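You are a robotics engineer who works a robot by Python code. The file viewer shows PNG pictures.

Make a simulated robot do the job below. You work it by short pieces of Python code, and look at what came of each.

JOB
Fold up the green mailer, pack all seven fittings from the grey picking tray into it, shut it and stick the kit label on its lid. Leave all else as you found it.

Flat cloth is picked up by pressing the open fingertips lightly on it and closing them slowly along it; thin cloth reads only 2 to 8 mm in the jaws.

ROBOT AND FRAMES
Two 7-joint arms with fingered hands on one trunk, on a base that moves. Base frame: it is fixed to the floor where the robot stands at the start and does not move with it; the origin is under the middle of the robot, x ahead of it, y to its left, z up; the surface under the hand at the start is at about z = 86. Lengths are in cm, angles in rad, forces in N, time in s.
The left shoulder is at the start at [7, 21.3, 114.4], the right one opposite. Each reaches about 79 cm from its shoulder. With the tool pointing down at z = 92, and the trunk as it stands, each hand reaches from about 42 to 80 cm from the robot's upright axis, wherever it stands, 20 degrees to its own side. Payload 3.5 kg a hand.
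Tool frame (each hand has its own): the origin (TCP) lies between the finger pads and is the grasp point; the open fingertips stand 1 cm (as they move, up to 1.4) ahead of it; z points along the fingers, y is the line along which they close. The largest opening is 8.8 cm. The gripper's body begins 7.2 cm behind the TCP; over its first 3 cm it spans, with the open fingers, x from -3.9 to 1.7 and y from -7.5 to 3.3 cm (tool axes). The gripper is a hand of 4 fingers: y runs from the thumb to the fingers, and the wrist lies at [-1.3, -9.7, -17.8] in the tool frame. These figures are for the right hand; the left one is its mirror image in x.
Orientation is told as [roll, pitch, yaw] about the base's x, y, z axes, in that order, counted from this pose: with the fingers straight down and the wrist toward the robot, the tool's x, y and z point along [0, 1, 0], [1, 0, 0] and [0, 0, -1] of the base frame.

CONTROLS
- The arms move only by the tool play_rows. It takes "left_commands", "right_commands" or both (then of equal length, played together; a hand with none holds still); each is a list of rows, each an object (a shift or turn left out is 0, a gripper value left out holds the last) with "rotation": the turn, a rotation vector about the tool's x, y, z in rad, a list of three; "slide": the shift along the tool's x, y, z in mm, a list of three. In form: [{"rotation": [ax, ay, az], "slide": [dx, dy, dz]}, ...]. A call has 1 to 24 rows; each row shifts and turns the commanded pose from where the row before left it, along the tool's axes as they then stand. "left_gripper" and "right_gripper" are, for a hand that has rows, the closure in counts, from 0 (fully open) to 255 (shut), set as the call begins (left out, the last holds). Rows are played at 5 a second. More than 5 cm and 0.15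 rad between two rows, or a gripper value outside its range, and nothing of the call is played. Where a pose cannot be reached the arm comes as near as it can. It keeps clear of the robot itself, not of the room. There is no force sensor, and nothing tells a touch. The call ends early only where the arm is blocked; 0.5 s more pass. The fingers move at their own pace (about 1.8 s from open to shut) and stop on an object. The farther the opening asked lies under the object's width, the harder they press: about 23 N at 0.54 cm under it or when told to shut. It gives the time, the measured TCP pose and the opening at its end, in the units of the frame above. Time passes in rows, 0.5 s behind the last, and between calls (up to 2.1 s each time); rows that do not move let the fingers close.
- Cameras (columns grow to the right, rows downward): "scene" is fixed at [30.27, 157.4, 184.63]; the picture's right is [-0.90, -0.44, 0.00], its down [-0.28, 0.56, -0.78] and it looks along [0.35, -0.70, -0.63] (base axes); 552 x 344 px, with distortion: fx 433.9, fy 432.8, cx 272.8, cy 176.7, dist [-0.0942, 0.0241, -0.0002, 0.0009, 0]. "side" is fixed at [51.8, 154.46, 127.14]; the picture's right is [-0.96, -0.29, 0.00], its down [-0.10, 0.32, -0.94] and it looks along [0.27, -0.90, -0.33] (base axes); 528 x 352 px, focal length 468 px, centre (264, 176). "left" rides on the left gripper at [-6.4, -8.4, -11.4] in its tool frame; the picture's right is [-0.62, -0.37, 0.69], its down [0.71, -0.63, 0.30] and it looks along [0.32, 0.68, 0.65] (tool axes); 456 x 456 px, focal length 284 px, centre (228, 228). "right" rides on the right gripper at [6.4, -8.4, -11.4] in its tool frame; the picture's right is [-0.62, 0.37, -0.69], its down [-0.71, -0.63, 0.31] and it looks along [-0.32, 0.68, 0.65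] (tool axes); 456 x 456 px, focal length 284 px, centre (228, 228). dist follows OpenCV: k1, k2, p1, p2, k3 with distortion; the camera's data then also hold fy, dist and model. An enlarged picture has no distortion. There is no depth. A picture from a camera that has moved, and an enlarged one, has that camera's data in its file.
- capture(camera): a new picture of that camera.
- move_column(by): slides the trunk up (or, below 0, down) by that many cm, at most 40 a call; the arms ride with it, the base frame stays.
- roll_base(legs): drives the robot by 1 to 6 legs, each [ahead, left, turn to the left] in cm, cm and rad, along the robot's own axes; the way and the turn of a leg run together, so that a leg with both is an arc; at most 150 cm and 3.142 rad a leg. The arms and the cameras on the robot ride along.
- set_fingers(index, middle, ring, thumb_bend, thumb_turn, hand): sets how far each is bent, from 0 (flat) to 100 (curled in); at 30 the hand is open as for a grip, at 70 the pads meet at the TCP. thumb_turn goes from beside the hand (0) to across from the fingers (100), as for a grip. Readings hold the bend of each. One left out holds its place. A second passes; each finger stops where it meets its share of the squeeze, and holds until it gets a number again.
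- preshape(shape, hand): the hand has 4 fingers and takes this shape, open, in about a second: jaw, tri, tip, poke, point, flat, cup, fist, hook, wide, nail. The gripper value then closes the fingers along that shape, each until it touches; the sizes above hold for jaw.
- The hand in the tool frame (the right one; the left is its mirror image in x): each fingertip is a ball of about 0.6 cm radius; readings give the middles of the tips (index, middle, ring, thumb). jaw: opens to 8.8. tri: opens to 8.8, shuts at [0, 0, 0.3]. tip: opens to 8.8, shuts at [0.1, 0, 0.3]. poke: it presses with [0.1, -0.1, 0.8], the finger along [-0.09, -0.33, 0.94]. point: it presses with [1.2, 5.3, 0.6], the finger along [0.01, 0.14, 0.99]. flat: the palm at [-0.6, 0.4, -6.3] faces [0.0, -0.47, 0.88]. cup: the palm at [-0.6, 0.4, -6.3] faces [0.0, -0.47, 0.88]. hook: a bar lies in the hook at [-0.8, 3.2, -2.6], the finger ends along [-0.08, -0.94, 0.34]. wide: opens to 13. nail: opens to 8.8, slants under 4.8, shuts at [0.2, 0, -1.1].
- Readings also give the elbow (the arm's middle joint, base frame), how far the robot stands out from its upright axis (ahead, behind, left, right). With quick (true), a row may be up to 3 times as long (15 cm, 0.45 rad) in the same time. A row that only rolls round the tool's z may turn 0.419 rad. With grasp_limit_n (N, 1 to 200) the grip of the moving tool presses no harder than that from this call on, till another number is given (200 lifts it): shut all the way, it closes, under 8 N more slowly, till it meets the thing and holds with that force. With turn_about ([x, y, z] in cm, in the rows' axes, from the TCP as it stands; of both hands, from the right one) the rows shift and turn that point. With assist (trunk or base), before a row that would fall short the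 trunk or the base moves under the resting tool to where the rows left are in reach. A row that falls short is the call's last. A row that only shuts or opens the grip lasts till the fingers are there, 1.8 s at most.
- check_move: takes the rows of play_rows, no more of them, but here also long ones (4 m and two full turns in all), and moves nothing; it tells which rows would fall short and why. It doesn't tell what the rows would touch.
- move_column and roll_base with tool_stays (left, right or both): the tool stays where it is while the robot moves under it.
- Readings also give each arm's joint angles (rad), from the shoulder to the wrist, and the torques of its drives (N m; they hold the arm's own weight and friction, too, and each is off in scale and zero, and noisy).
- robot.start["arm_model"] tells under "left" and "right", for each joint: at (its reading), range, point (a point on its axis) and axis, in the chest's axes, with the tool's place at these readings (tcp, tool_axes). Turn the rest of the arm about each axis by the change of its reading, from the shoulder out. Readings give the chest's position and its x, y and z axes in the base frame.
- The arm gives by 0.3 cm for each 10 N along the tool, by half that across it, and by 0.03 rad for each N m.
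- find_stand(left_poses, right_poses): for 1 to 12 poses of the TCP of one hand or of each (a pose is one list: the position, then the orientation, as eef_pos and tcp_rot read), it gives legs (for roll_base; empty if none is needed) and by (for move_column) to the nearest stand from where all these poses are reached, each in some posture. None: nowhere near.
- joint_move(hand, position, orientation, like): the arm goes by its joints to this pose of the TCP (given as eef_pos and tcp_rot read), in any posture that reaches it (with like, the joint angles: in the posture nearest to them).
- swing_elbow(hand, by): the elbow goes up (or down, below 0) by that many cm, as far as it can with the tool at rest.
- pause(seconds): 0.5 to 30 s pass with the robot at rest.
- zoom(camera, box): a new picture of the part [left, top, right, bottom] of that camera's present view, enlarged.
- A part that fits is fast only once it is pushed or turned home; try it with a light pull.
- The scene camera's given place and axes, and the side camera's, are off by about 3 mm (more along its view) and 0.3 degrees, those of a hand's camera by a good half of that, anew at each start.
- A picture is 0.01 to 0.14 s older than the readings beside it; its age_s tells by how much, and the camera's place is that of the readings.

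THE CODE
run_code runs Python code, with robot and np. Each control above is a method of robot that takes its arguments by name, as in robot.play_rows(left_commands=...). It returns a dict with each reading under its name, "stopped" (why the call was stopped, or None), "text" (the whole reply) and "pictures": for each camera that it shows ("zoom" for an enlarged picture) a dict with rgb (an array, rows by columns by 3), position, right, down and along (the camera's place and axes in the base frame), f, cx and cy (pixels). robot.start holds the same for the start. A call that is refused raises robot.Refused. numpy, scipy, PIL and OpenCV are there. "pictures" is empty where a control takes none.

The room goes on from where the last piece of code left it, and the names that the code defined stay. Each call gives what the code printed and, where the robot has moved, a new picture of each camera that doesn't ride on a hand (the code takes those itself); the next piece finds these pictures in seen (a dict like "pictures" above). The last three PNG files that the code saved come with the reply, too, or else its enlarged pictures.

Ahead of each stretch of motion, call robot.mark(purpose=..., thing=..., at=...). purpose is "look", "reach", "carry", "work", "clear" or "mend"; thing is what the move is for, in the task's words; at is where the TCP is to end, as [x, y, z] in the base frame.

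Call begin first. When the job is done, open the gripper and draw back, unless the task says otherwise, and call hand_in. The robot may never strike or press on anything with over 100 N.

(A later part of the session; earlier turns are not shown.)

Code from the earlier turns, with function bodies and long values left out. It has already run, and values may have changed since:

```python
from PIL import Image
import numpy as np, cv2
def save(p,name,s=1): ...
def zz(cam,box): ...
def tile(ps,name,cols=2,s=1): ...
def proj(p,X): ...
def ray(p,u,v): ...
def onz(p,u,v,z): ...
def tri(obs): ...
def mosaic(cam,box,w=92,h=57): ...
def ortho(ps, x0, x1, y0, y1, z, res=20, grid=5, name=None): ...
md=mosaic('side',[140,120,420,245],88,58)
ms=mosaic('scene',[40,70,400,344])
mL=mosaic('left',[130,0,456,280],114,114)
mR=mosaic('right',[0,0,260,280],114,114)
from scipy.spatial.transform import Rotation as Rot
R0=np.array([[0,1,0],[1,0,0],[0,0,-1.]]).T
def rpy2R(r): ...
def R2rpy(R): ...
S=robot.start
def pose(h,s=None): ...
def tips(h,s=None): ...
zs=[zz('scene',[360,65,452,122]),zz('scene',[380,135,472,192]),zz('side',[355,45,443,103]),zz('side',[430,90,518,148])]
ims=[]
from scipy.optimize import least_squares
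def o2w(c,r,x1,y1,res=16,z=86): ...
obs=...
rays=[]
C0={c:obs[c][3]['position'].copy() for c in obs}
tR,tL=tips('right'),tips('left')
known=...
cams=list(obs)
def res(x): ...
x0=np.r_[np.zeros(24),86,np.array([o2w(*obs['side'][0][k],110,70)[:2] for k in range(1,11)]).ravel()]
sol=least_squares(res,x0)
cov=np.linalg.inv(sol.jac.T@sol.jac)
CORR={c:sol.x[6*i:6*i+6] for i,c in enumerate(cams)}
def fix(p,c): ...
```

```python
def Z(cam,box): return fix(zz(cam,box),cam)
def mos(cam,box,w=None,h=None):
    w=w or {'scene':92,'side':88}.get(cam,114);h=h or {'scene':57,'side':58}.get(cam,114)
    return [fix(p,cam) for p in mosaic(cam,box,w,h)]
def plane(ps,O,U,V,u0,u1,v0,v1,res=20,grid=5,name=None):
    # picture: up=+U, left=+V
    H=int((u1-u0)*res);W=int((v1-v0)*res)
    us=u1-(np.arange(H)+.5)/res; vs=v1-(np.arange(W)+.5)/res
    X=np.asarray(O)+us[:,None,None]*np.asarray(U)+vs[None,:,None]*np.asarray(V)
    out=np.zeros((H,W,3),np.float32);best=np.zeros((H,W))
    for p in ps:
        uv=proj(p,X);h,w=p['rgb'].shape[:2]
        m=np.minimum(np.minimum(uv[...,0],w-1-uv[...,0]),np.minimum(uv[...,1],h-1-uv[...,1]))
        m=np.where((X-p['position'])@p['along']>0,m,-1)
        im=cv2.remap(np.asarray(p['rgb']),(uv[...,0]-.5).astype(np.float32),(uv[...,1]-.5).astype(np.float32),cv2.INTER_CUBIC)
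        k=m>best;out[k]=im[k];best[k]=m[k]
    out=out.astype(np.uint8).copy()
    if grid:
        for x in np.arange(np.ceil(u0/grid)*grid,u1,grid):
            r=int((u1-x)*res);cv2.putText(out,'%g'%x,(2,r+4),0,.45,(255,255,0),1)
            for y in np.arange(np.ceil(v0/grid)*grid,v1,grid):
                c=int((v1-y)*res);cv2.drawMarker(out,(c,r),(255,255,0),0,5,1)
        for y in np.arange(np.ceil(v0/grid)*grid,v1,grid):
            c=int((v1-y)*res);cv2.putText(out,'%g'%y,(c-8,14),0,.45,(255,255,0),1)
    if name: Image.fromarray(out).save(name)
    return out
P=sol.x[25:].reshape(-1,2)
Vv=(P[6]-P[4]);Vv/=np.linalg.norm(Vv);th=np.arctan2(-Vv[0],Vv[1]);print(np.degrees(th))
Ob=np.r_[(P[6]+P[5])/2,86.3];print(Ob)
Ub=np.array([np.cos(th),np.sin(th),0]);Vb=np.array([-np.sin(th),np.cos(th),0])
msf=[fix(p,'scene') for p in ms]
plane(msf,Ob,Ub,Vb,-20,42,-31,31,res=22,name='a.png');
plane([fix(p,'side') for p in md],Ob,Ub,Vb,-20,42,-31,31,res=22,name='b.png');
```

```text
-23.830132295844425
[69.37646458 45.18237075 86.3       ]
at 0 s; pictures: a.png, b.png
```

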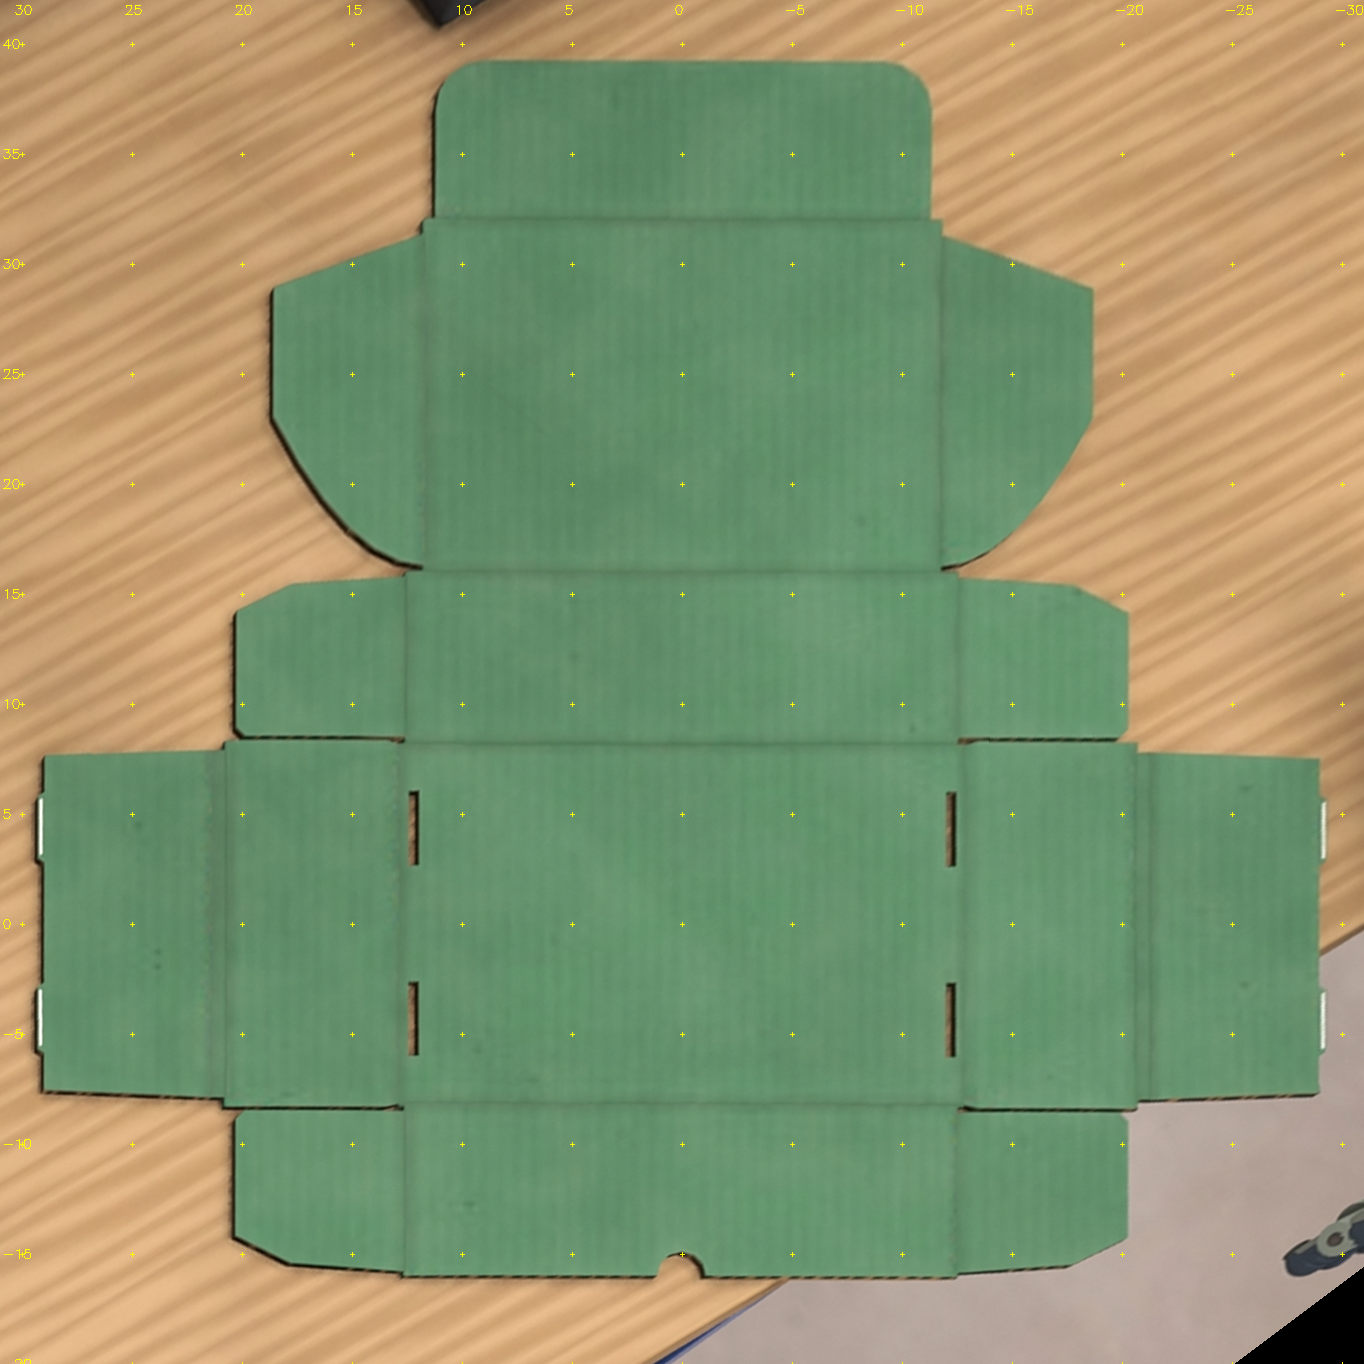

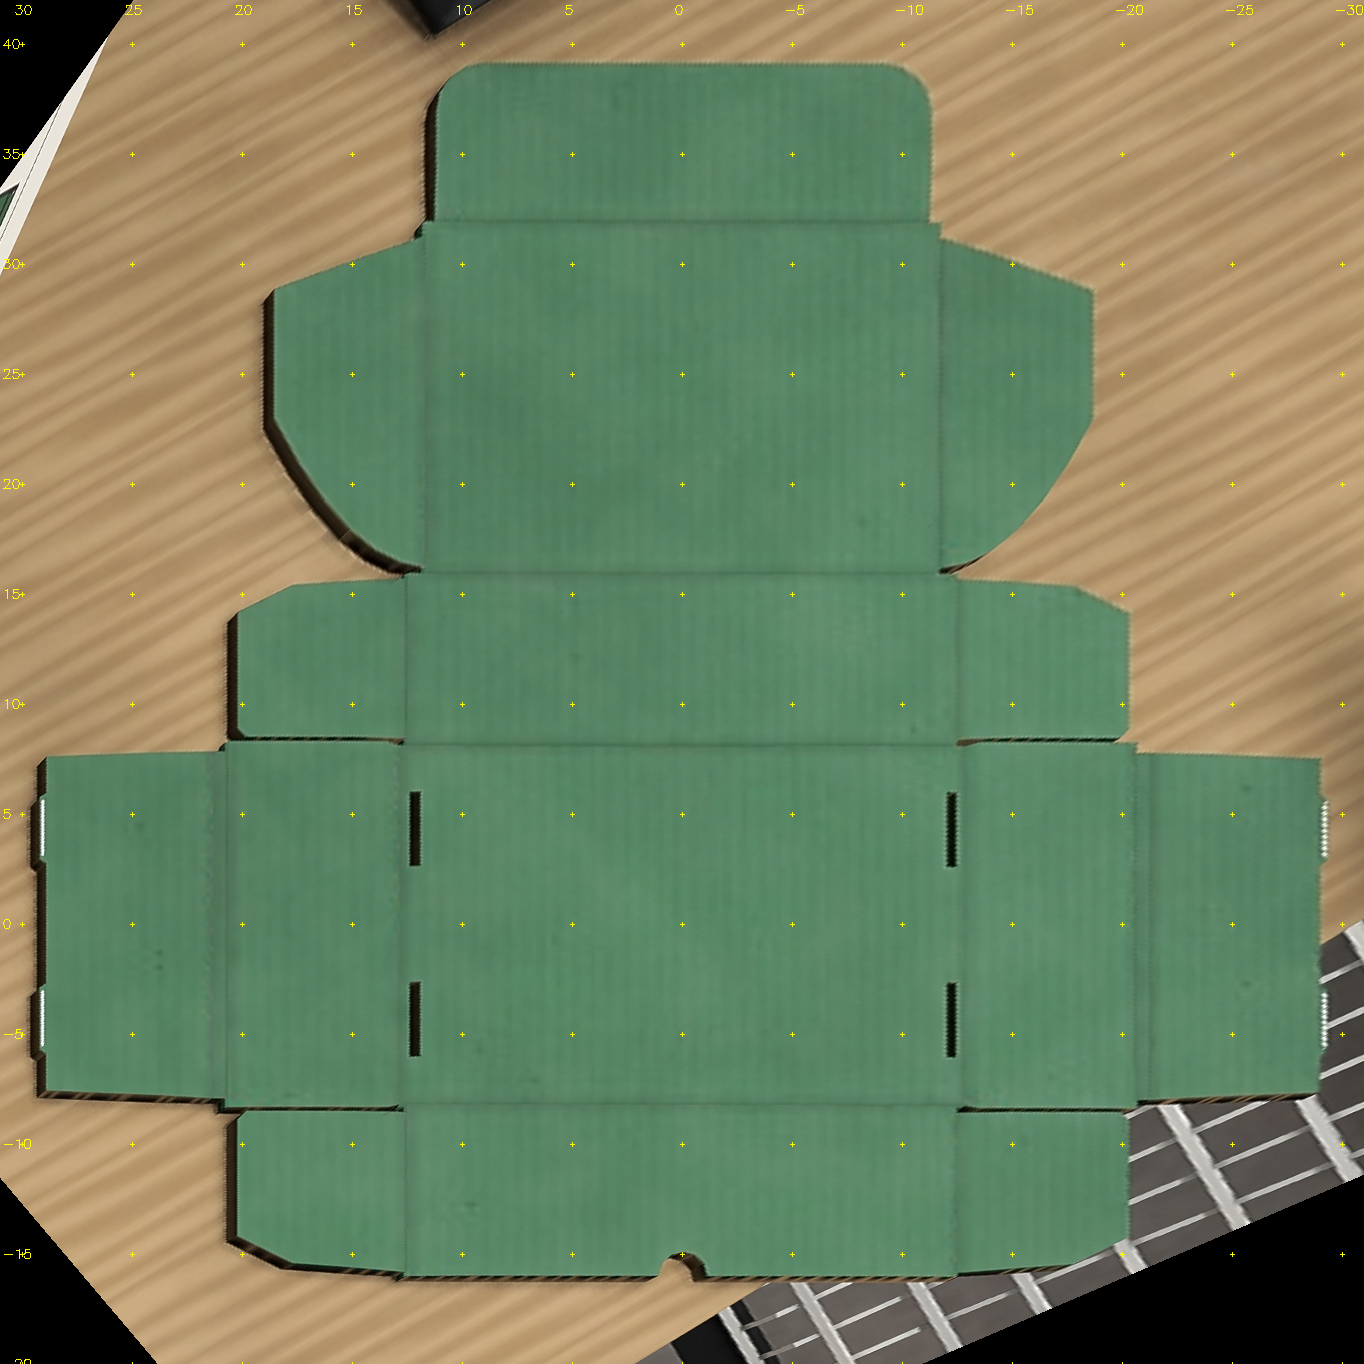

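```python
mh=mos('side',[355,0,528,150])
p,R=pose('right');a=plane(mh,p+R@[0.3,0,0],-R[:,2],R[:,1],-3,24,-20,9,res=24,grid=2)
p,R=pose('left');b=plane(mh,p+R@[2.0,0,0],-R[:,2],R[:,1],-3,24,-20,9,res=24,grid=2)
tile([a,b],'a.png',2)
tile([Z('scene',[185,105,245,150]),Z('side',[135,120,215,172]),Z('left',[140,0,220,80]),Z('right',[160,0,250,90])],'b.png',2,1.3)
tile([Z('scene',[300,170,552,344]),Z('left',[100,230,326,456]),Z('right',[0,230,226,456])],'c.png',2,1.2)
```

```text
at 0 s; pictures: a.png, b.png, c.png
```

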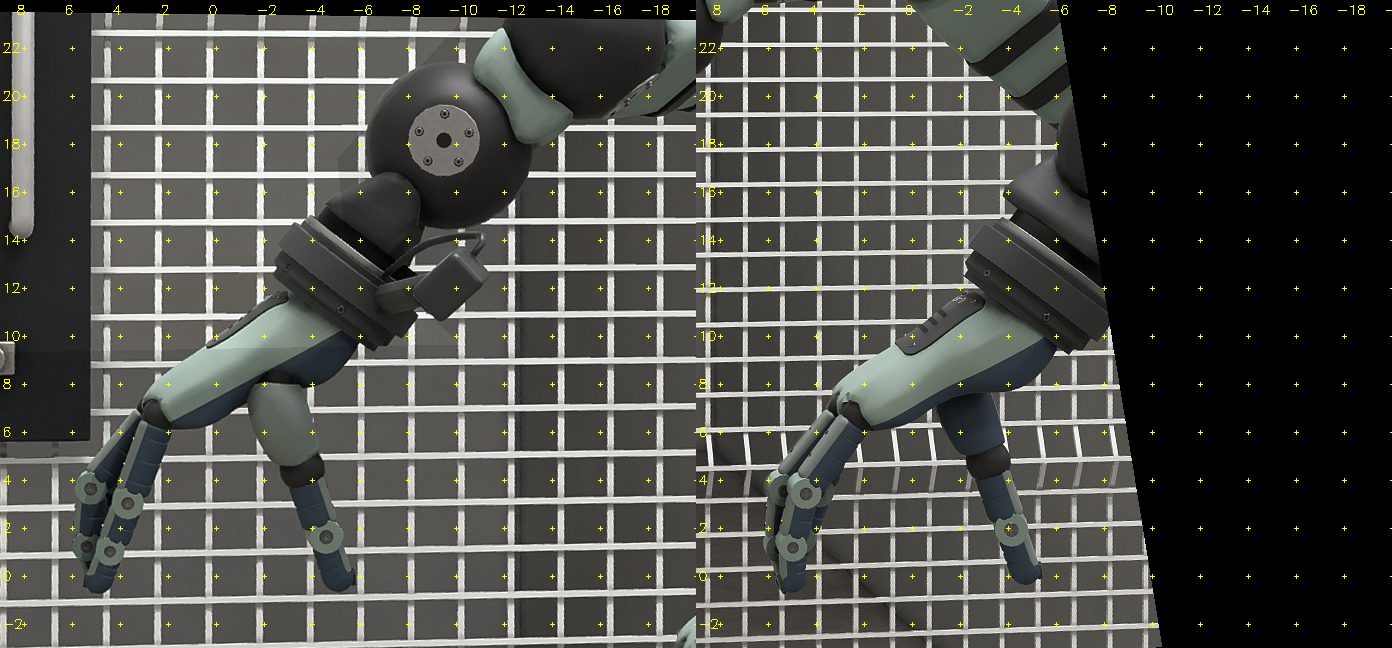

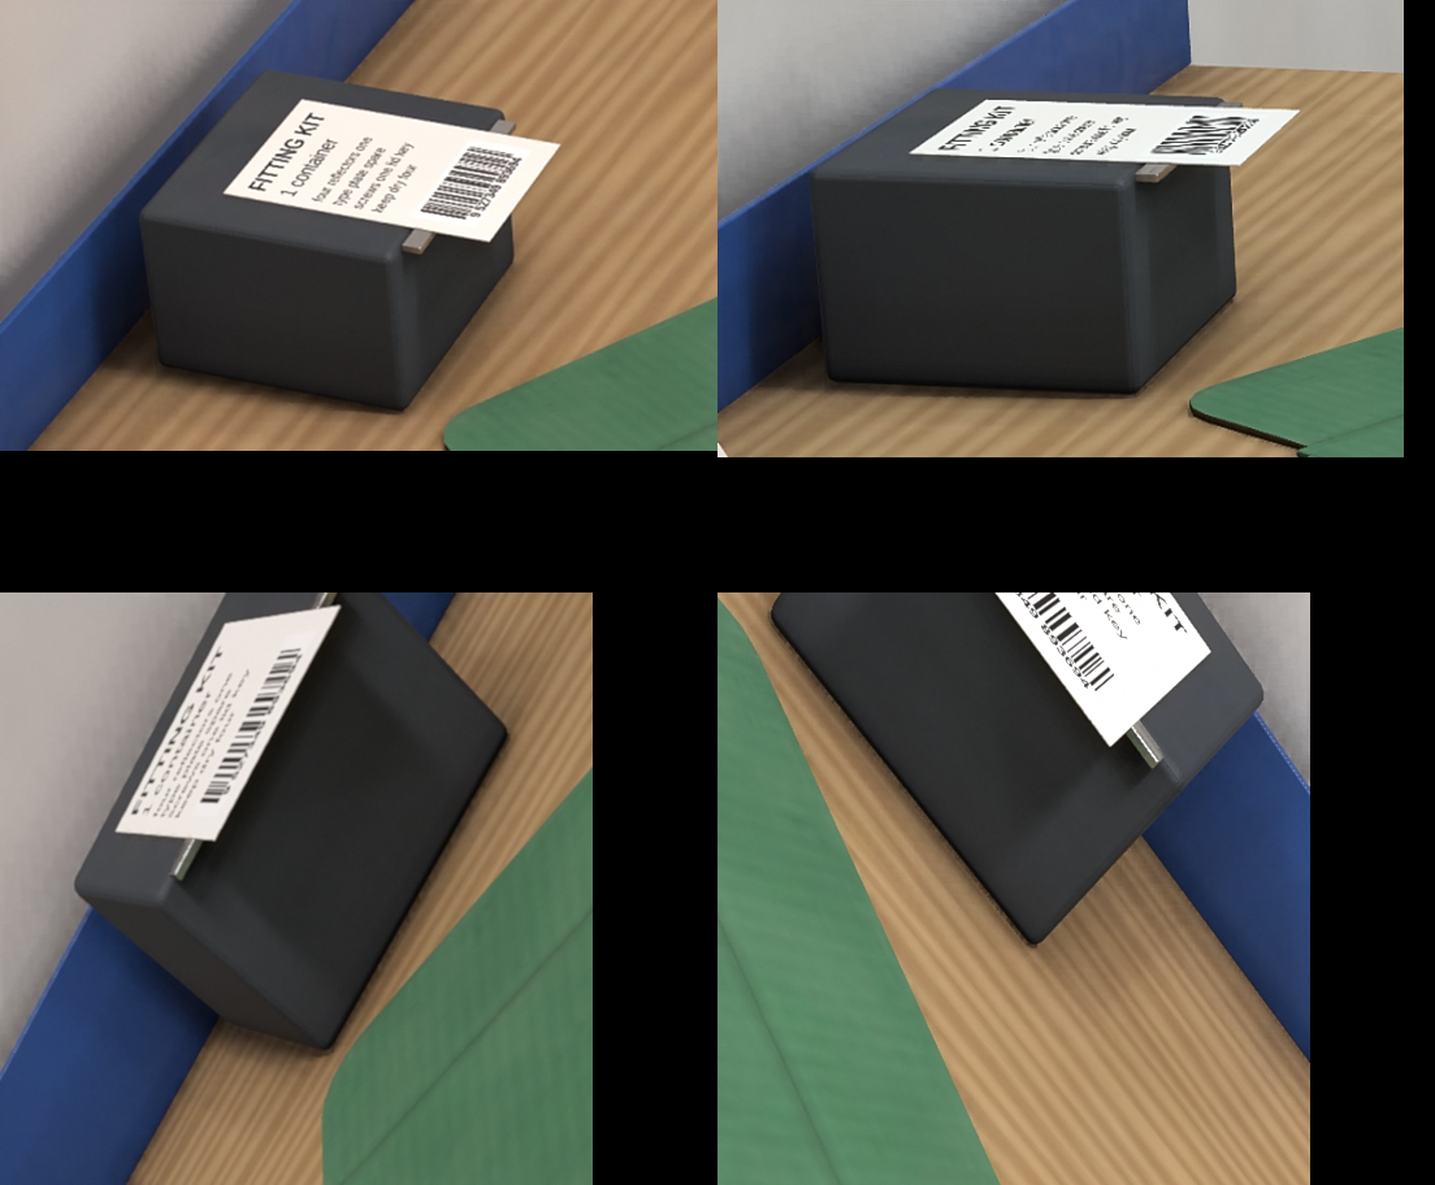

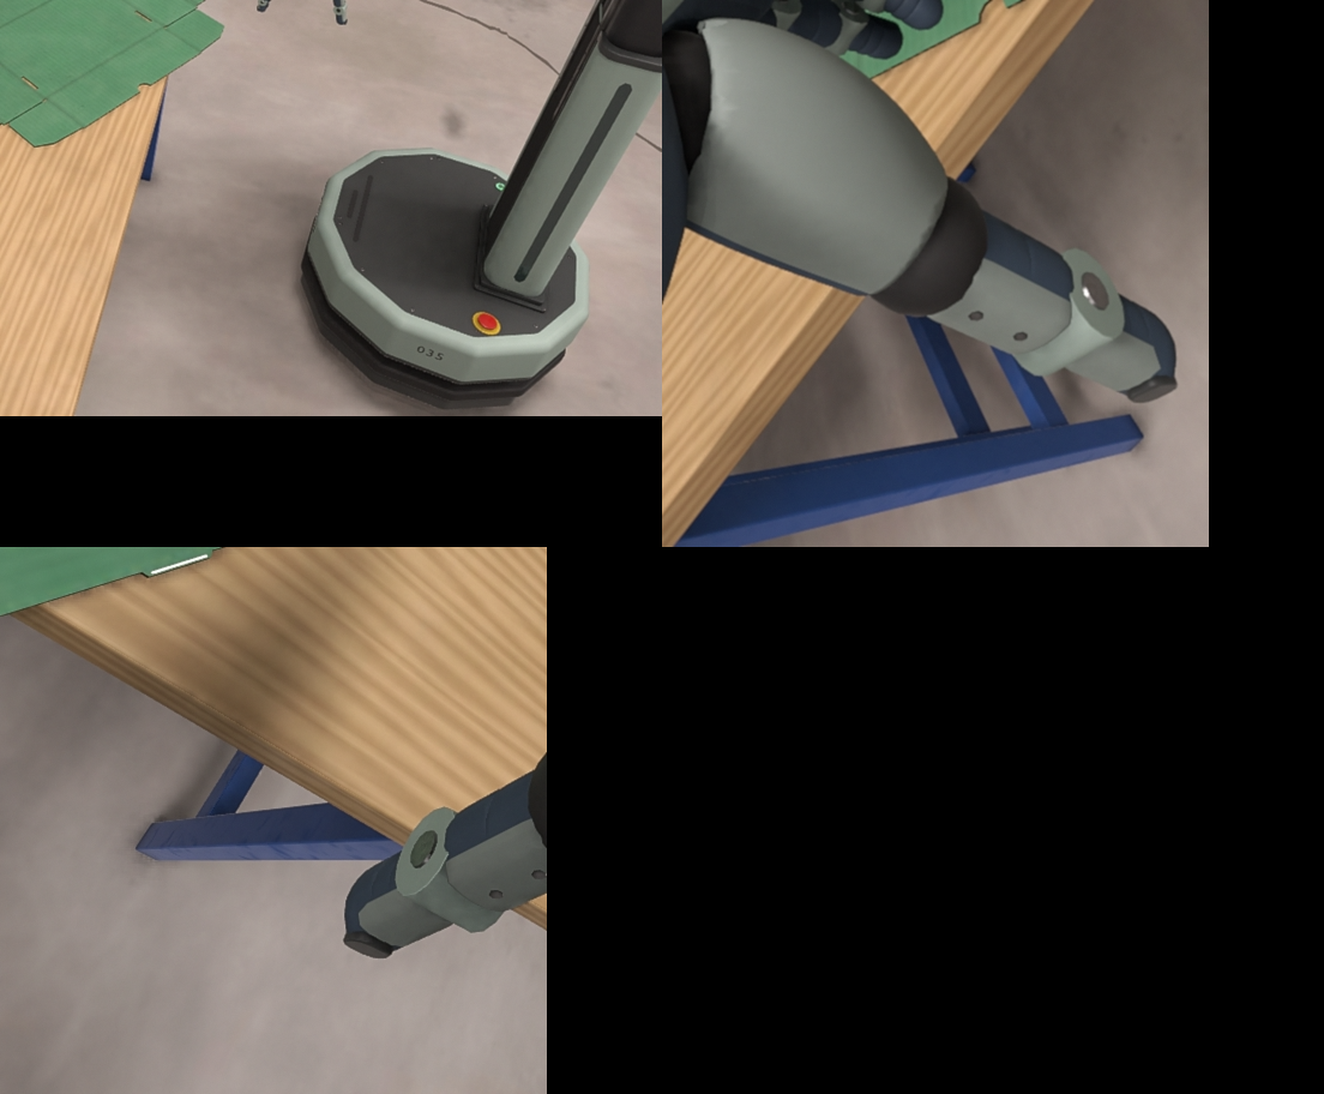

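```python
AM=robot.start['arm_model']
def rv(v): return Rot.from_rotvec(v).as_matrix()
def rodr(a,t):
    K=np.array([[0,-a[2],a[1]],[a[2],0,-a[0]],[-a[1],a[0],0]]);return np.eye(3)+np.sin(t)*K+(1-np.cos(t))*K@K
_M={h:dict(at=np.array(AM[h]['at']),pt=np.array(AM[h]['point']),ax=np.array(AM[h]['axis'])/np.linalg.norm(AM[h]['axis'],axis=1)[:,None],tcp=np.array(AM[h]['tcp']),R=Rot.from_matrix(np.array(AM[h]['tool_axes']).T).as_matrix(),rg=np.array(AM[h]['range'])) for h in AM}
def fk(h,q):
    m=_M[h];R=np.eye(3);t=np.zeros(3);pts=[];axs=[]
    for i in range(7):
        pts.append(R@m['pt'][i]+t);axs.append(R@m['ax'][i])
        Ri=rodr(m['ax'][i],q[i]-m['at'][i]);t=t+R@(m['pt'][i]-Ri@m['pt'][i]);R=R@Ri
    return R@m['tcp']+t,R@m['R'],np.array(pts),np.array(axs)
def chest(s=None):
    s=s or S
    return np.array(s['chest position']),np.array(s['chest axes']).T
def stand(x,y,hd,z): return np.array([x,y,z]),rodr([0,0,1],hd)
def ik(h,p,R,q0,ch,it=60,ctr=0.05):
    c,Rc=ch;p=Rc.T@(p-c);R=Rc.T@R;q=np.array(q0,float);rg=_M[h]['rg'];mid=rg.mean(1);hw=(rg[:,1]-rg[:,0])/2
    for k in range(it):
        pp,RR,pts,axs=fk(h,q)
        e=np.r_[(p-pp)/20,Rot.from_matrix(R@RR.T).as_rotvec()]
        J=np.vstack([np.cross(axs,pp-pts).T/20,axs.T])
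        Ji=J.T@np.linalg.inv(J@J.T+1e-3*np.eye(6))
        x=(q-mid)/hw
        dq=Ji@e+(np.eye(7)-Ji@J)@(-ctr*x**5*3)*(k<it-8)
        n=np.abs(dq).max()
        if n>.3:dq*=.3/n
        q=np.clip(q+dq,rg[:,0]+.02,rg[:,1]-.02)
        if n<2e-4:break
    pp,RR,pts,axs=fk(h,q)
    err=np.linalg.norm(p-pp)+20*np.linalg.norm(Rot.from_matrix(R@RR.T).as_rotvec())
    return q,err,np.minimum(q-rg[:,0],rg[:,1]-q).min(),pts@Rc.T+c
# box frame
class Fr:
    def __init__(s,O,th):
        s.O=np.array(O,float);s.th=th;s.R=rodr([0,0,1],th)
    def w(s,p): return s.O+np.asarray(p,float)@s.R.T
    def l(s,p): return (np.asarray(p,float)-s.O)@s.R
    def ori(s,yaw=0,pitch=0,roll=0):
        # degrees; yaw about up; pitch>0 swings the fingers forward (tool y up); roll about the heading
        return s.R@rodr([0,0,1],np.radians(yaw))@rodr([1,0,0],np.radians(roll))@rodr([0,1,0],-np.radians(pitch))@R0
B=Fr(Ob,th)
def at(F,pt,off,yaw=0,pitch=0,roll=0):
    R=F.ori(yaw,pitch,roll);return F.w(pt)-R@np.asarray(off,float),R
flat=[0,8.9,-1.7]
keys={'left':[at(B,[3,3,.6],[0,0,.3],-20),at(B,[-8.2,-2,6],[0,0,0],0),at(B,[-8.2,-2,14],[0,0,0],0),at(B,[0,26,.5],flat,-90,10),at(B,[0,12,8],[0,0,0],-90,0),at(B,[0,12,3],[0,0,0],-90,0),at(B,[9,16,4],[0,0,0],-60,0)],
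'right':[at(B,[-14.5,-9,-1.5],flat,20,0),at(B,[-5,-9,6],flat,20,0),at(B,[20,-11,.5],flat,90,10),at(B,[8,-11,12],flat,100,10),at(B,[3,-11,10],flat,100,10),at(B,[-5,-26,-1],flat,70,0),at(B,[0,-12,3],[0,0,0],90,0),at(B,[9,-16,4],[0,0,0],60,0)]}
for d,lat,z in [(56,0,114),(56,0,124),(50,0,114),(50,0,124),(50,0,104),(45,0,120),(60,0,114)]:
    c=B.w([-d,lat,0]);ch=stand(c[0],c[1],th,z);print(d,lat,z)
    for h in keys:
        q=np.array(S[h+'_joint angles']);o=[]
        for p,R in keys[h]:
            q,e,m,pts=ik(h,p,R,q,ch,120);o.append('%.1f/%.2f'%(e,m))
        print('  ',h,o)
```

```text
56 0 114
   left ['0.0/0.58', '0.0/0.35', '0.0/0.40', '0.0/0.38', '0.0/0.73', '0.0/0.70', '0.0/0.71']
   right ['3.9/0.02', '0.0/0.19', '14.9/0.36', '4.6/0.36', '0.0/0.48', '0.0/0.85', '0.0/0.66', '0.0/0.69']
56 0 124
   left ['0.0/0.54', '0.0/0.33', '0.0/0.34', '3.6/0.02', '7.9/0.02', '4.9/0.02', '0.0/0.69']
   right ['0.0/0.22', '0.0/0.32', '17.4/0.07', '5.7/0.07', '1.0/0.07', '8.0/0.02', '1.3/0.02', '23.0/0.02']
50 0 114
   left ['0.0/0.65', '0.0/0.30', '0.0/0.37', '0.0/0.81', '0.0/0.69', '0.0/0.74', '0.0/0.82']
   right ['15.1/0.02', '4.1/0.02', '8.7/0.32', '0.0/0.56', '0.0/0.84', '0.0/0.68', '0.0/0.66', '0.0/0.77']
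50 0 124
   left ['0.0/0.61', '0.0/0.23', '0.0/0.28', '0.0/0.54', '0.0/0.67', '0.0/0.67', '0.0/0.76']
   right ['0.0/0.11', '0.0/0.12', '11.7/0.02', '0.0/0.41', '0.0/0.83', '0.0/0.74', '0.0/0.65', '0.0/0.75']
50 0 104
   left ['0.0/0.69', '0.0/0.37', '0.0/0.32', '0.0/0.73', '0.0/0.53', '0.0/0.65', '0.0/0.78']
   right ['32.3/0.02', '4.5/0.02', '7.2/0.03', '0.0/0.42', '0.0/0.69', '0.0/0.52', '0.0/0.58', '0.0/0.66']
45 0 120
   left ['0.0/0.62', '0.0/0.14', '0.0/0.25', '0.0/0.80', '0.0/0.69', '0.0/0.74', '0.0/0.86']
   right ['16.5/0.02', '16.8/0.02', '41.4/0.02', '11.3/0.02', '6.9/0.02', '3.8/0.02', '4.2/0.02', '5.4/0.02']
60 0 114
   left ['0.0/0.50', '0.0/0.37', '0.0/0.40', '4.0/0.39', '0.0/0.69', '0.0/0.66', '0.0/0.32']
   right ['0.0/0.09', '0.0/0.35', '18.9/0.05', '8.8/0.05', '3.5/0.05', '121.0/0.02', '104.6/0.02', '114.0/0.02']
at 0 s; pictures: none, as the robot has not moved
```

```python
import time,itertools
keys={'left':[at(B,[-14.5,-9,-1.5],flat,0,0),at(B,[-5,-9,6],flat,0,0),at(B,[-8.2,-3,6],[0,0,0],0),at(B,[-8.2,-3,14],[0,0,0],0),at(B,[2,3,.6],[0,0,.3],0)],
'right':[at(B,[1,-3,.6],[0,0,.3],80),at(B,[20,-11,.5],flat,90,10),at(B,[8,-11,12],flat,100,10),at(B,[3,-11,10],flat,100,10),at(B,[-5,-26,-1],flat,70,0),at(B,[0,-12,3],[0,0,0],90,0),at(B,[9,-16,4],[0,0,0],90,0)]}
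def evalstand(keys,ch,verbose=False):
    worst=9;o={}
    for h in keys:
        q=np.array(S[h+'_joint angles']);o[h]=[]
        for p,R in keys[h]:
            q,e,m,pts=ik(h,p,R,q,ch,50);o[h].append((round(e,1),round(m,2)))
            worst=min(worst,m if e<.3 else -e)
            if worst<-3 and not verbose: return worst,o
    return worst,o
t=time.time();out=[]
for x,y,hd,z in itertools.product([8,14,20],[25,35,45],[-.15,.1,.35],[114,122]):
    w,o=evalstand(keys,stand(x,y,hd,z));out.append((w,x,y,hd,z,o))
out.sort(key=lambda a:-a[0]);print(time.time()-t)
for o in out[:10]:print(o)
```

```text
7.997774124145508
(np.float64(0.20021577938786927), 20, 45, 0.35, 122, {'left': [(np.float64(0.0), np.float64(0.21)), (np.float64(0.0), np.float64(0.2)), (np.float64(0.0), np.float64(0.37)), (np.float64(0.0), np.float64(0.37)), (np.float64(0.0), np.float64(0.29))], 'right': [(np.float64(0.0), np.float64(0.49)), (np.float64(0.0), np.float64(1.16)), (np.float64(0.0), np.float64(0.48)), (np.float64(0.0), np.float64(0.52)), (np.float64(0.0), np.float64(0.21)), (np.float64(0.0), np.float64(0.33)), (np.float64(0.0), np.float64(0.63))]})
(np.float64(0.1671317735219131), 14, 25, 0.1, 122, {'left': [(np.float64(0.0), np.float64(0.17)), (np.float64(0.0), np.float64(0.22)), (np.float64(0.0), np.float64(0.49)), (np.float64(0.0), np.float64(0.41)), (np.float64(0.0), np.float64(0.78))], 'right': [(np.float64(0.0), np.float64(0.29)), (np.float64(0.0), np.float64(0.6)), (np.float64(0.0), np.float64(0.88)), (np.float64(0.0), np.float64(0.85)), (np.float64(0.0), np.float64(0.19)), (np.float64(0.0), np.float64(0.59)), (np.float64(0.0), np.float64(0.71))]})
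(np.float64(0.1588985076964975), 14, 35, 0.1, 122, {'left': [(np.float64(0.0), np.float64(0.16)), (np.float64(0.0), np.float64(0.28)), (np.float64(0.0), np.float64(0.51)), (np.float64(0.0), np.float64(0.44)), (np.float64(0.0), np.float64(0.72))], 'right': [(np.float64(0.0), np.float64(0.58)), (np.float64(0.0), np.float64(0.52)), (np.float64(0.0), np.float64(1.0)), (np.float64(0.0), np.float64(0.81)), (np.float64(0.0), np.float64(0.2)), (np.float64(0.0), np.float64(0.76)), (np.float64(0.0), np.float64(0.86))]})
(np.float64(0.12302734401866067), 14, 45, 0.1, 114, {'left': [(np.float64(0.0), np.float64(0.12)), (np.float64(0.0), np.float64(0.38)), (np.float64(0.0), np.float64(0.59)), (np.float64(0.0), np.float64(0.57)), (np.float64(0.0), np.float64(0.51))], 'right': [(np.float64(0.0), np.float64(0.86)), (np.float64(0.0), np.float64(0.62)), (np.float64(0.0), np.float64(0.75)), (np.float64(0.0), np.float64(0.67)), (np.float64(0.0), np.float64(0.16)), (np.float64(0.0), np.float64(0.63)), (np.float64(0.0), np.float64(0.77))]})
(np.float64(0.11077468429486315), 14, 35, 0.35, 122, {'left': [(np.float64(0.0), np.float64(0.31)), (np.float64(0.0), np.float64(0.49)), (np.float64(0.0), np.float64(0.6)), (np.float64(0.0), np.float64(0.63)), (np.float64(0.0), np.float64(0.36))], 'right': [(np.float64(0.0), np.float64(0.85)), (np.float64(0.0), np.float64(0.97)), (np.float64(0.0), np.float64(0.72)), (np.float64(0.0), np.float64(0.6)), (np.float64(0.0), np.float64(0.11)), (np.float64(0.0), np.float64(0.57)), (np.float64(0.0), np.float64(0.81))]})
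(np.float64(0.10526175321723263), 14, 45, 0.35, 114, {'left': [(np.float64(0.0), np.float64(0.24)), (np.float64(0.0), np.float64(0.26)), (np.float64(0.0), np.float64(0.34)), (np.float64(0.0), np.float64(0.36)), (np.float64(0.0), np.float64(0.14))], 'right': [(np.float64(0.0), np.float64(0.62)), (np.float64(0.0), np.float64(0.99)), (np.float64(0.0), np.float64(0.58)), (np.float64(0.0), np.float64(0.54)), (np.float64(0.0), np.float64(0.11)), (np.float64(0.0), np.float64(0.47)), (np.float64(0.0), np.float64(0.59))]})
(np.float64(0.09914775545372456), 14, 45, 0.35, 122, {'left': [(np.float64(0.0), np.float64(0.35)), (np.float64(0.0), np.float64(0.28)), (np.float64(0.0), np.float64(0.35)), (np.float64(0.0), np.float64(0.35)), (np.float64(0.0), np.float64(0.1))], 'right': [(np.float64(0.0), np.float64(0.72)), (np.float64(0.0), np.float64(0.68)), (np.float64(0.0), np.float64(0.55)), (np.float64(0.0), np.float64(0.6)), (np.float64(0.0), np.float64(0.31)), (np.float64(0.0), np.float64(0.56)), (np.float64(0.0), np.float64(0.79))]})
(np.float64(0.07165959491377549), 8, 35, 0.35, 114, {'left': [(np.float64(0.0), np.float64(0.33)), (np.float64(0.0), np.float64(0.51)), (np.float64(0.0), np.float64(0.52)), (np.float64(0.0), np.float64(0.53)), (np.float64(0.0), np.float64(0.1))], 'right': [(np.float64(0.0), np.float64(0.94)), (np.float64(0.0), np.float64(0.7)), (np.float64(0.0), np.float64(0.7)), (np.float64(0.0), np.float64(0.67)), (np.float64(0.0), np.float64(0.07)), (np.float64(0.0), np.float64(0.75)), (np.float64(0.0), np.float64(0.93))]})
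(np.float64(0.06415497132495407), 14, 25, 0.35, 122, {'left': [(np.float64(0.0), np.float64(0.31)), (np.float64(0.0), np.float64(0.42)), (np.float64(0.0), np.float64(0.7)), (np.float64(0.0), np.float64(0.66)), (np.float64(0.0), np.float64(0.51))], 'right': [(np.float64(0.0), np.float64(0.64)), (np.float64(0.0), np.float64(1.05)), (np.float64(0.0), np.float64(0.78)), (np.float64(0.0), np.float64(0.61)), (np.float64(0.0), np.float64(0.06)), (np.float64(0.0), np.float64(0.72)), (np.float64(0.0), np.float64(0.87))]})
(np.float64(0.02463141484777065), 20, 25, 0.1, 122, {'left': [(np.float64(0.0), np.float64(0.03)), (np.float64(0.0), np.float64(0.02)), (np.float64(0.0), np.float64(0.26)), (np.float64(0.0), np.float64(0.18)), (np.float64(0.0), np.float64(0.82))], 'right': [(np.float64(0.0), np.float64(0.37)), (np.float64(0.0), np.float64(0.88)), (np.float64(0.0), np.float64(0.74)), (np.float64(0.0), np.float64(0.59)), (np.float64(0.0), np.float64(0.05)), (np.float64(0.0), np.float64(0.63)), (np.float64(0.0), np.float64(0.8))]})
at 0 s; pictures: none, as the robot has not moved
```

```python
CMD={h:pose(h) for h in('left','right')}
def upd(r,reset=()):
    global S
    S=r
    for h in reset: CMD[h]=pose(h,r)
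    return r
def rows_for(cur,seq):
    rows=[];p,R=cur
    for p2,R2 in seq:
        rows.append({'slide':[float(v) for v in R.T@(p2-p)*10],'rotation':[float(v) for v in Rot.from_matrix(R.T@R2).as_rotvec()]});p,R=p2,R2
    return rows
def interp(cur,wps,step=3.0,rstep=.13,n=None):
    pts=[cur]+list(wps);L=[0]
    for (a,Ra),(b,Rb) in zip(pts,pts[1:]):
        L.append(L[-1]+max(np.linalg.norm(b-a)/step,np.linalg.norm(Rot.from_matrix(Ra.T@Rb).as_rotvec())/rstep,1e-6))
    n=n or max(1,int(np.ceil(L[-1]-1e-6)));out=[]
    for k in range(1,n+1):
        s=L[-1]*k/n;i=min(np.searchsorted(L,s-1e-9),len(L)-1);i=max(i,1);f=(s-L[i-1])/(L[i]-L[i-1])
        (a,Ra),(b,Rb)=pts[i-1],pts[i]
        out.append((a+(b-a)*f,Ra@rv(Rot.from_matrix(Ra.T@Rb).as_rotvec()*f)))
    return out
def plan(left=None,right=None,step=3.0,rstep=.13,raw=False):
    W={h:w for h,w in(('left',left),('right',right)) if w is not None}
    if raw: 
        n=max(len(w) for w in W.values());return {h:list(w)+[w[-1]]*(n-len(w)) for h,w in W.items()}
    st=lambda h:step[h] if isinstance(step,dict) else step
    n=max(len(interp(CMD[h],w,st(h),rstep)) for h,w in W.items())
    return {h:interp(CMD[h],w,st(h),rstep,n) for h,w in W.items()}
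def chk(left=None,right=None,step=3.0,rstep=.13,raw=False):
    Q=plan(left,right,step,rstep,raw);n=len(next(iter(Q.values())))
    if n>24:
        idx=np.unique(np.round(np.linspace(0,n-1,24)).astype(int));Q={h:[q[i] for i in idx] for h,q in Q.items()}
    r=robot.check_move(**{h+'_commands':rows_for(CMD[h],q) for h,q in Q.items()})
    print('check',n,'rows:',r['text'][:700]);return r
def rep(hs=('left','right'),F=None):
    F=F or B
    for h in hs:
        p,R=pose(h);pc,Rc=CMD[h]
        print(h,'tcp',p.round(2),'box',F.l(p).round(2),'err',((p-pc)@F.R).round(2),'rot',(Rot.from_matrix(R@Rc.T).as_rotvec()@F.R).round(3),'w',S[h+'_grip_width'],'\n   tips',F.l(tips(h)).round(2).tolist(),'q',S[h+'_joint angles'])
def go(left=None,right=None,lg=None,rg=None,step=3.0,rstep=.13,raw=False,quiet=False,**kw):
    Q=plan(left,right,step,rstep,raw);n=len(next(iter(Q.values())))
    nc=int(np.ceil(n/24));m=int(np.ceil(n/nc))
    for i in range(0,n,m):
        a={h+'_commands':rows_for(CMD[h],q[i:i+m]) for h,q in Q.items()}
        if i==0:
            if lg is not None:a['left_gripper']=int(lg)
            if rg is not None:a['right_gripper']=int(rg)
        r=upd(robot.play_rows(**a,**kw))
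        if r['stopped']:
            print('STOPPED',r['stopped']);print(r['text'][:600])
            for h in Q: CMD[h]=pose(h)
            rep(list(Q));return False
        for h,q in Q.items(): CMD[h]=q[min(i+m,n)-1]
    if not quiet: rep(list(Q))
    return True
# box model
def mir(o): return [(u,-v) for u,v in o]
PAN={'base':(None,None,None,[(-8.2,-12.7),(8.2,-12.7),(8.2,12.7),(-8.2,12.7)]),
'F':('base',(-8.2,0),(0,1),[(-8.2,-12.55),(-16,-12.55),(-16,-1.1),(-15,0),(-16,1.1),(-16,12.55),(-8.2,12.55)]),
'K':('base',(8.2,0),(0,-1),[(8.2,-12.55),(16,-12.55),(16,12.55),(8.2,12.55)]),
'D':('K',(16,0),(0,-1),[(16,-11.75),(32,-11.75),(32,11.75),(16,11.75)]),
'T':('D',(32,0),(0,-1),[(32,-11.25),(37.5,-11.25),(38.7,-10.7),(39.2,-9.5),(39.2,9.5),(38.7,10.7),(37.5,11.25),(32,11.25)])}
ear=[(8.5,12.55),(8.5,20),(8.8,20.25),(14.2,20.25),(15.4,17.8),(15.8,12.55)]
wing=[(16.2,11.75),(16.4,12.9),(17,14),(18,15.1),(20,16.7),(23,18.65),(28.9,18.65),(31.3,11.75)]
for sn,sg in(('l',1),('r',-1)):
    f=(lambda o:o) if sg>0 else mir
    PAN['Ke'+sn]=('K',(0,12.55*sg),(sg,0),f(ear));PAN['Fe'+sn]=('F',(0,12.55*sg),(sg,0),f([(-u,v) for u,v in ear]))
    PAN['W'+sn]=('D',(0,11.75*sg),(sg,0),f(wing))
    PAN['O'+sn]=('base',(0,12.75*sg),(sg,0),f([(-8.3,12.75),(8.3,12.75),(8.3,20.65),(-8.3,20.65)]))
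    PAN['R'+sn]=('O'+sn,(0,20.65*sg),(sg,0),f([(-7.9,20.65),(7.9,20.65),(7.9,21.3),(-7.9,21.3)]))
    PAN['I'+sn]=('R'+sn,(0,21.3*sg),(sg,0),f([(-7.9,21.3),(7.9,21.3),(7.6,28.95),(5.8,28.95),(5.6,29.25),(3,29.25),(2.8,28.95),(-2.8,28.95),(-3,29.25),(-5.6,29.25),(-5.8,28.95),(-7.6,28.95)]))
def pT(name,A):
    par,pt,ax,o=PAN[name]
    if par is None: return np.eye(3),np.zeros(3)
    R,t=pT(par,A);Ri=rodr([ax[0],ax[1],0],np.radians(A.get(name,0)));c=np.array([pt[0],pt[1],0])
    return R@Ri,t+R@(c-Ri@c)
def pp(name,A,u,v,n=0):
    R,t=pT(name,A);return R@np.array([u,v,n])+t
def outline(name,A):
    R,t=pT(name,A);return np.array([(u,v,0) for u,v in PAN[name][3]])@R.T+t
def over(p,A,F=None,col=(255,0,0),hands=True,s=1):
    F=F or B;im=np.asarray(p['rgb']).copy()
    if s!=1: im=cv2.resize(im,None,fx=s,fy=s,interpolation=cv2.INTER_CUBIC)
    if A is not None:
      for n in PAN:
        X=F.w(outline(n,A))
        if ((X-p['position'])@p['along']).min()<1: continue
        cv2.polylines(im,[((proj(p,X)*s-.5)*16).astype(np.int32)],True,col,1,cv2.LINE_AA,4)
    return im
def Zat(cam,X,size):
    # enlarged picture round a point; size in cm
    c=robot.start['pictures'][cam] if cam in('scene','side') else robot.capture(camera=cam)['pictures'][cam]
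    c=fix(c,cam);H,W=c['rgb'].shape[:2];uv=proj(c,X);d=(np.asarray(X)-c['position'])@c['along']
    w=min(c['f']*size/d,W);h=w*H/W
    l=np.clip(uv[0]-w/2,0,W-w);t=np.clip(uv[1]-h/2,0,H-h)
    return Z(cam,[int(l),int(t),int(l+w),int(t+h)])
def cap(h): return robot.capture(camera=h)['pictures'][h]
A={}
robot.mark(purpose='reach',thing='green mailer',at=[48,46,95])
r=upd(robot.roll_base(legs=[[16.5,33.8,0.15]]));print(r['text'])
r=upd(robot.move_column(by=7),reset=('left','right'));print(r['text'])
```

```text
clock: 2.9
left_eef_pos: [42.9, 84.87, 102.39]
left_tcp_rot: [-0.003, 0.004, 0.156]
left_grip_width: 8.75
left_shape: jaw
left_bend: [30.0, 30.0, 30.0, 30.0, 97.0]
left_fingertips: [[-0.43, 4.91, 0.24], [0.91, 4.98, 0.25], [2.35, 5.01, -0.05], [0.06, -4.96, 0.13]]
left_joint angles: [2.651, 0.124, -1.23, 2.154, -1.012, -0.155, -0.675]
left_joint torques: [11.33, -4.52, -1.69, -4.4, -0.84, 0.43, -0.06]
left_elbow: [30.31, 65.72, 139.54]
right_eef_pos: [66.59, 54.24, 107.04]
right_tcp_rot: [-0.003, 0.004, 0.157]
right_grip_width: 8.75
right_shape: jaw
right_bend: [30.0, 30.0, 30.0, 30.0, 97.0]
right_fingertips: [[0.53, 4.83, 0.23], [-0.9, 5.03, 0.29], [-2.32, 5.0, 0.04], [-0.06, -5.04, 0.04]]
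right_joint angles: [2.265, -0.302, 1.124, 1.087, 1.178, -0.25, -0.143]
right_joint torques: [12.6, 7.74, 2.4, -3.37, -0.17, 0.48, 0.16]
right_elbow: [43.57, 29.09, 131.12]
trunk travel left (down, up): [-70.7, 13.3]
robot x, y, heading: [13.71, 34.78, 0.158]
stands out: [61.6, 26.5, 51.3, 27.6]
chest position: [13.99, 35.26, 114.38]
chest axes: [[0.9879, 0.1551, -0.0032], [-0.1551, 0.9879, -0.0029], [0.0027, 0.0033, 1.0]]
clock: 4.3
left_eef_pos: [43.01, 84.81, 109.36]
left_tcp_rot: [-0.003, 0.002, 0.156]
left_grip_width: 8.75
left_shape: jaw
left_bend: [30.0, 30.0, 30.0, 30.0, 97.0]
left_fingertips: [[-0.43, 4.91, 0.24], [0.91, 4.98, 0.25], [2.35, 5.01, -0.05], [0.06, -4.96, 0.13]]
left_joint angles: [2.649, 0.126, -1.229, 2.157, -1.012, -0.152, -0.677]
left_joint torques: [11.18, -4.33, -1.71, -4.77, -0.89, 0.31, 0.06]
left_elbow: [30.72, 65.84, 146.42]
right_eef_pos: [66.65, 54.13, 114.05]
right_tcp_rot: [-0.003, 0.002, 0.156]
right_grip_width: 8.75
right_shape: jaw
right_bend: [30.0, 30.0, 30.0, 30.0, 97.0]
right_fingertips: [[0.53, 4.83, 0.23], [-0.9, 5.03, 0.29], [-2.32, 5.0, 0.04], [-0.06, -5.04, 0.04]]
right_joint angles: [2.265, -0.302, 1.122, 1.089, 1.175, -0.251, -0.141]
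right_joint torques: [12.28, 7.52, 2.44, -3.41, -0.13, 0.32, 0.09]
right_elbow: [43.62, 29.72, 137.97]
trunk travel left (down, up): [-77.7, 6.3]
robot x, y, heading: [13.72, 34.78, 0.158]
stands out: [61.7, 26.5, 51.1, 27.7]
chest position: [14.01, 35.14, 121.39]
chest axes: [[0.9879, 0.155, -0.0031], [-0.155, 0.9879, -0.002], [0.0027, 0.0025, 1.0]]
at 4 s; pictures: scene, side
```

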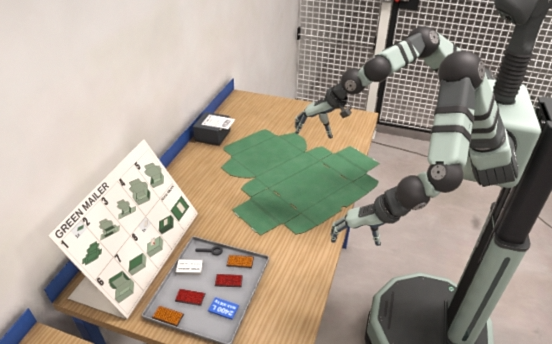

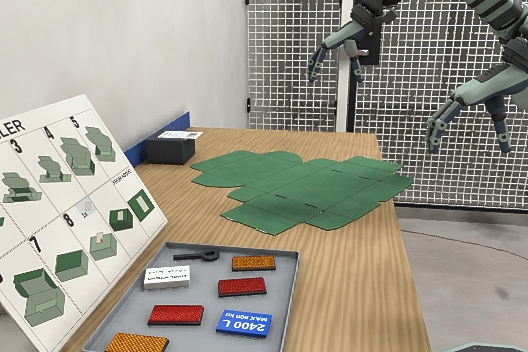

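```python
r=upd(robot.preshape(shape='flat',hand='right'));print(r['right_fingertips'],r['right_bend'])
r=upd(robot.set_fingers(index=22,middle=22,ring=22,thumb_bend=72,hand='left'));print(r['left_fingertips'],r['left_bend'])
def handview(h,x=0):
    p,R=pose(h);c=Zat('side',p+R@[0,0,-5],30)
    return plane([c],p+R@[x,0,0],-R[:,2],R[:,1],-3,16,-12,12,res=28,grid=2)
tile([handview('right'),handview('left'),Zat('scene',pose('right')[0]+[0,0,4],32),Zat('scene',pose('left')[0]+[0,0,4],32)],'a.png',2)
```

```text
[[1.03, 7.86, -1.9], [-0.88, 8.39, -1.15], [-2.73, 7.82, -1.54], [4.28, 4.15, -3.67]] [1.0, 5.0, 4.0, 32.0, 11.0]
[[-0.6, 5.89, -0.2], [0.9, 6.19, 0.07], [2.44, 6.06, -0.28], [-0.6, -0.44, 0.13]] [22.0, 22.0, 22.0, 73.0, 97.0]
at 7 s; pictures: scene, side, a.png
```

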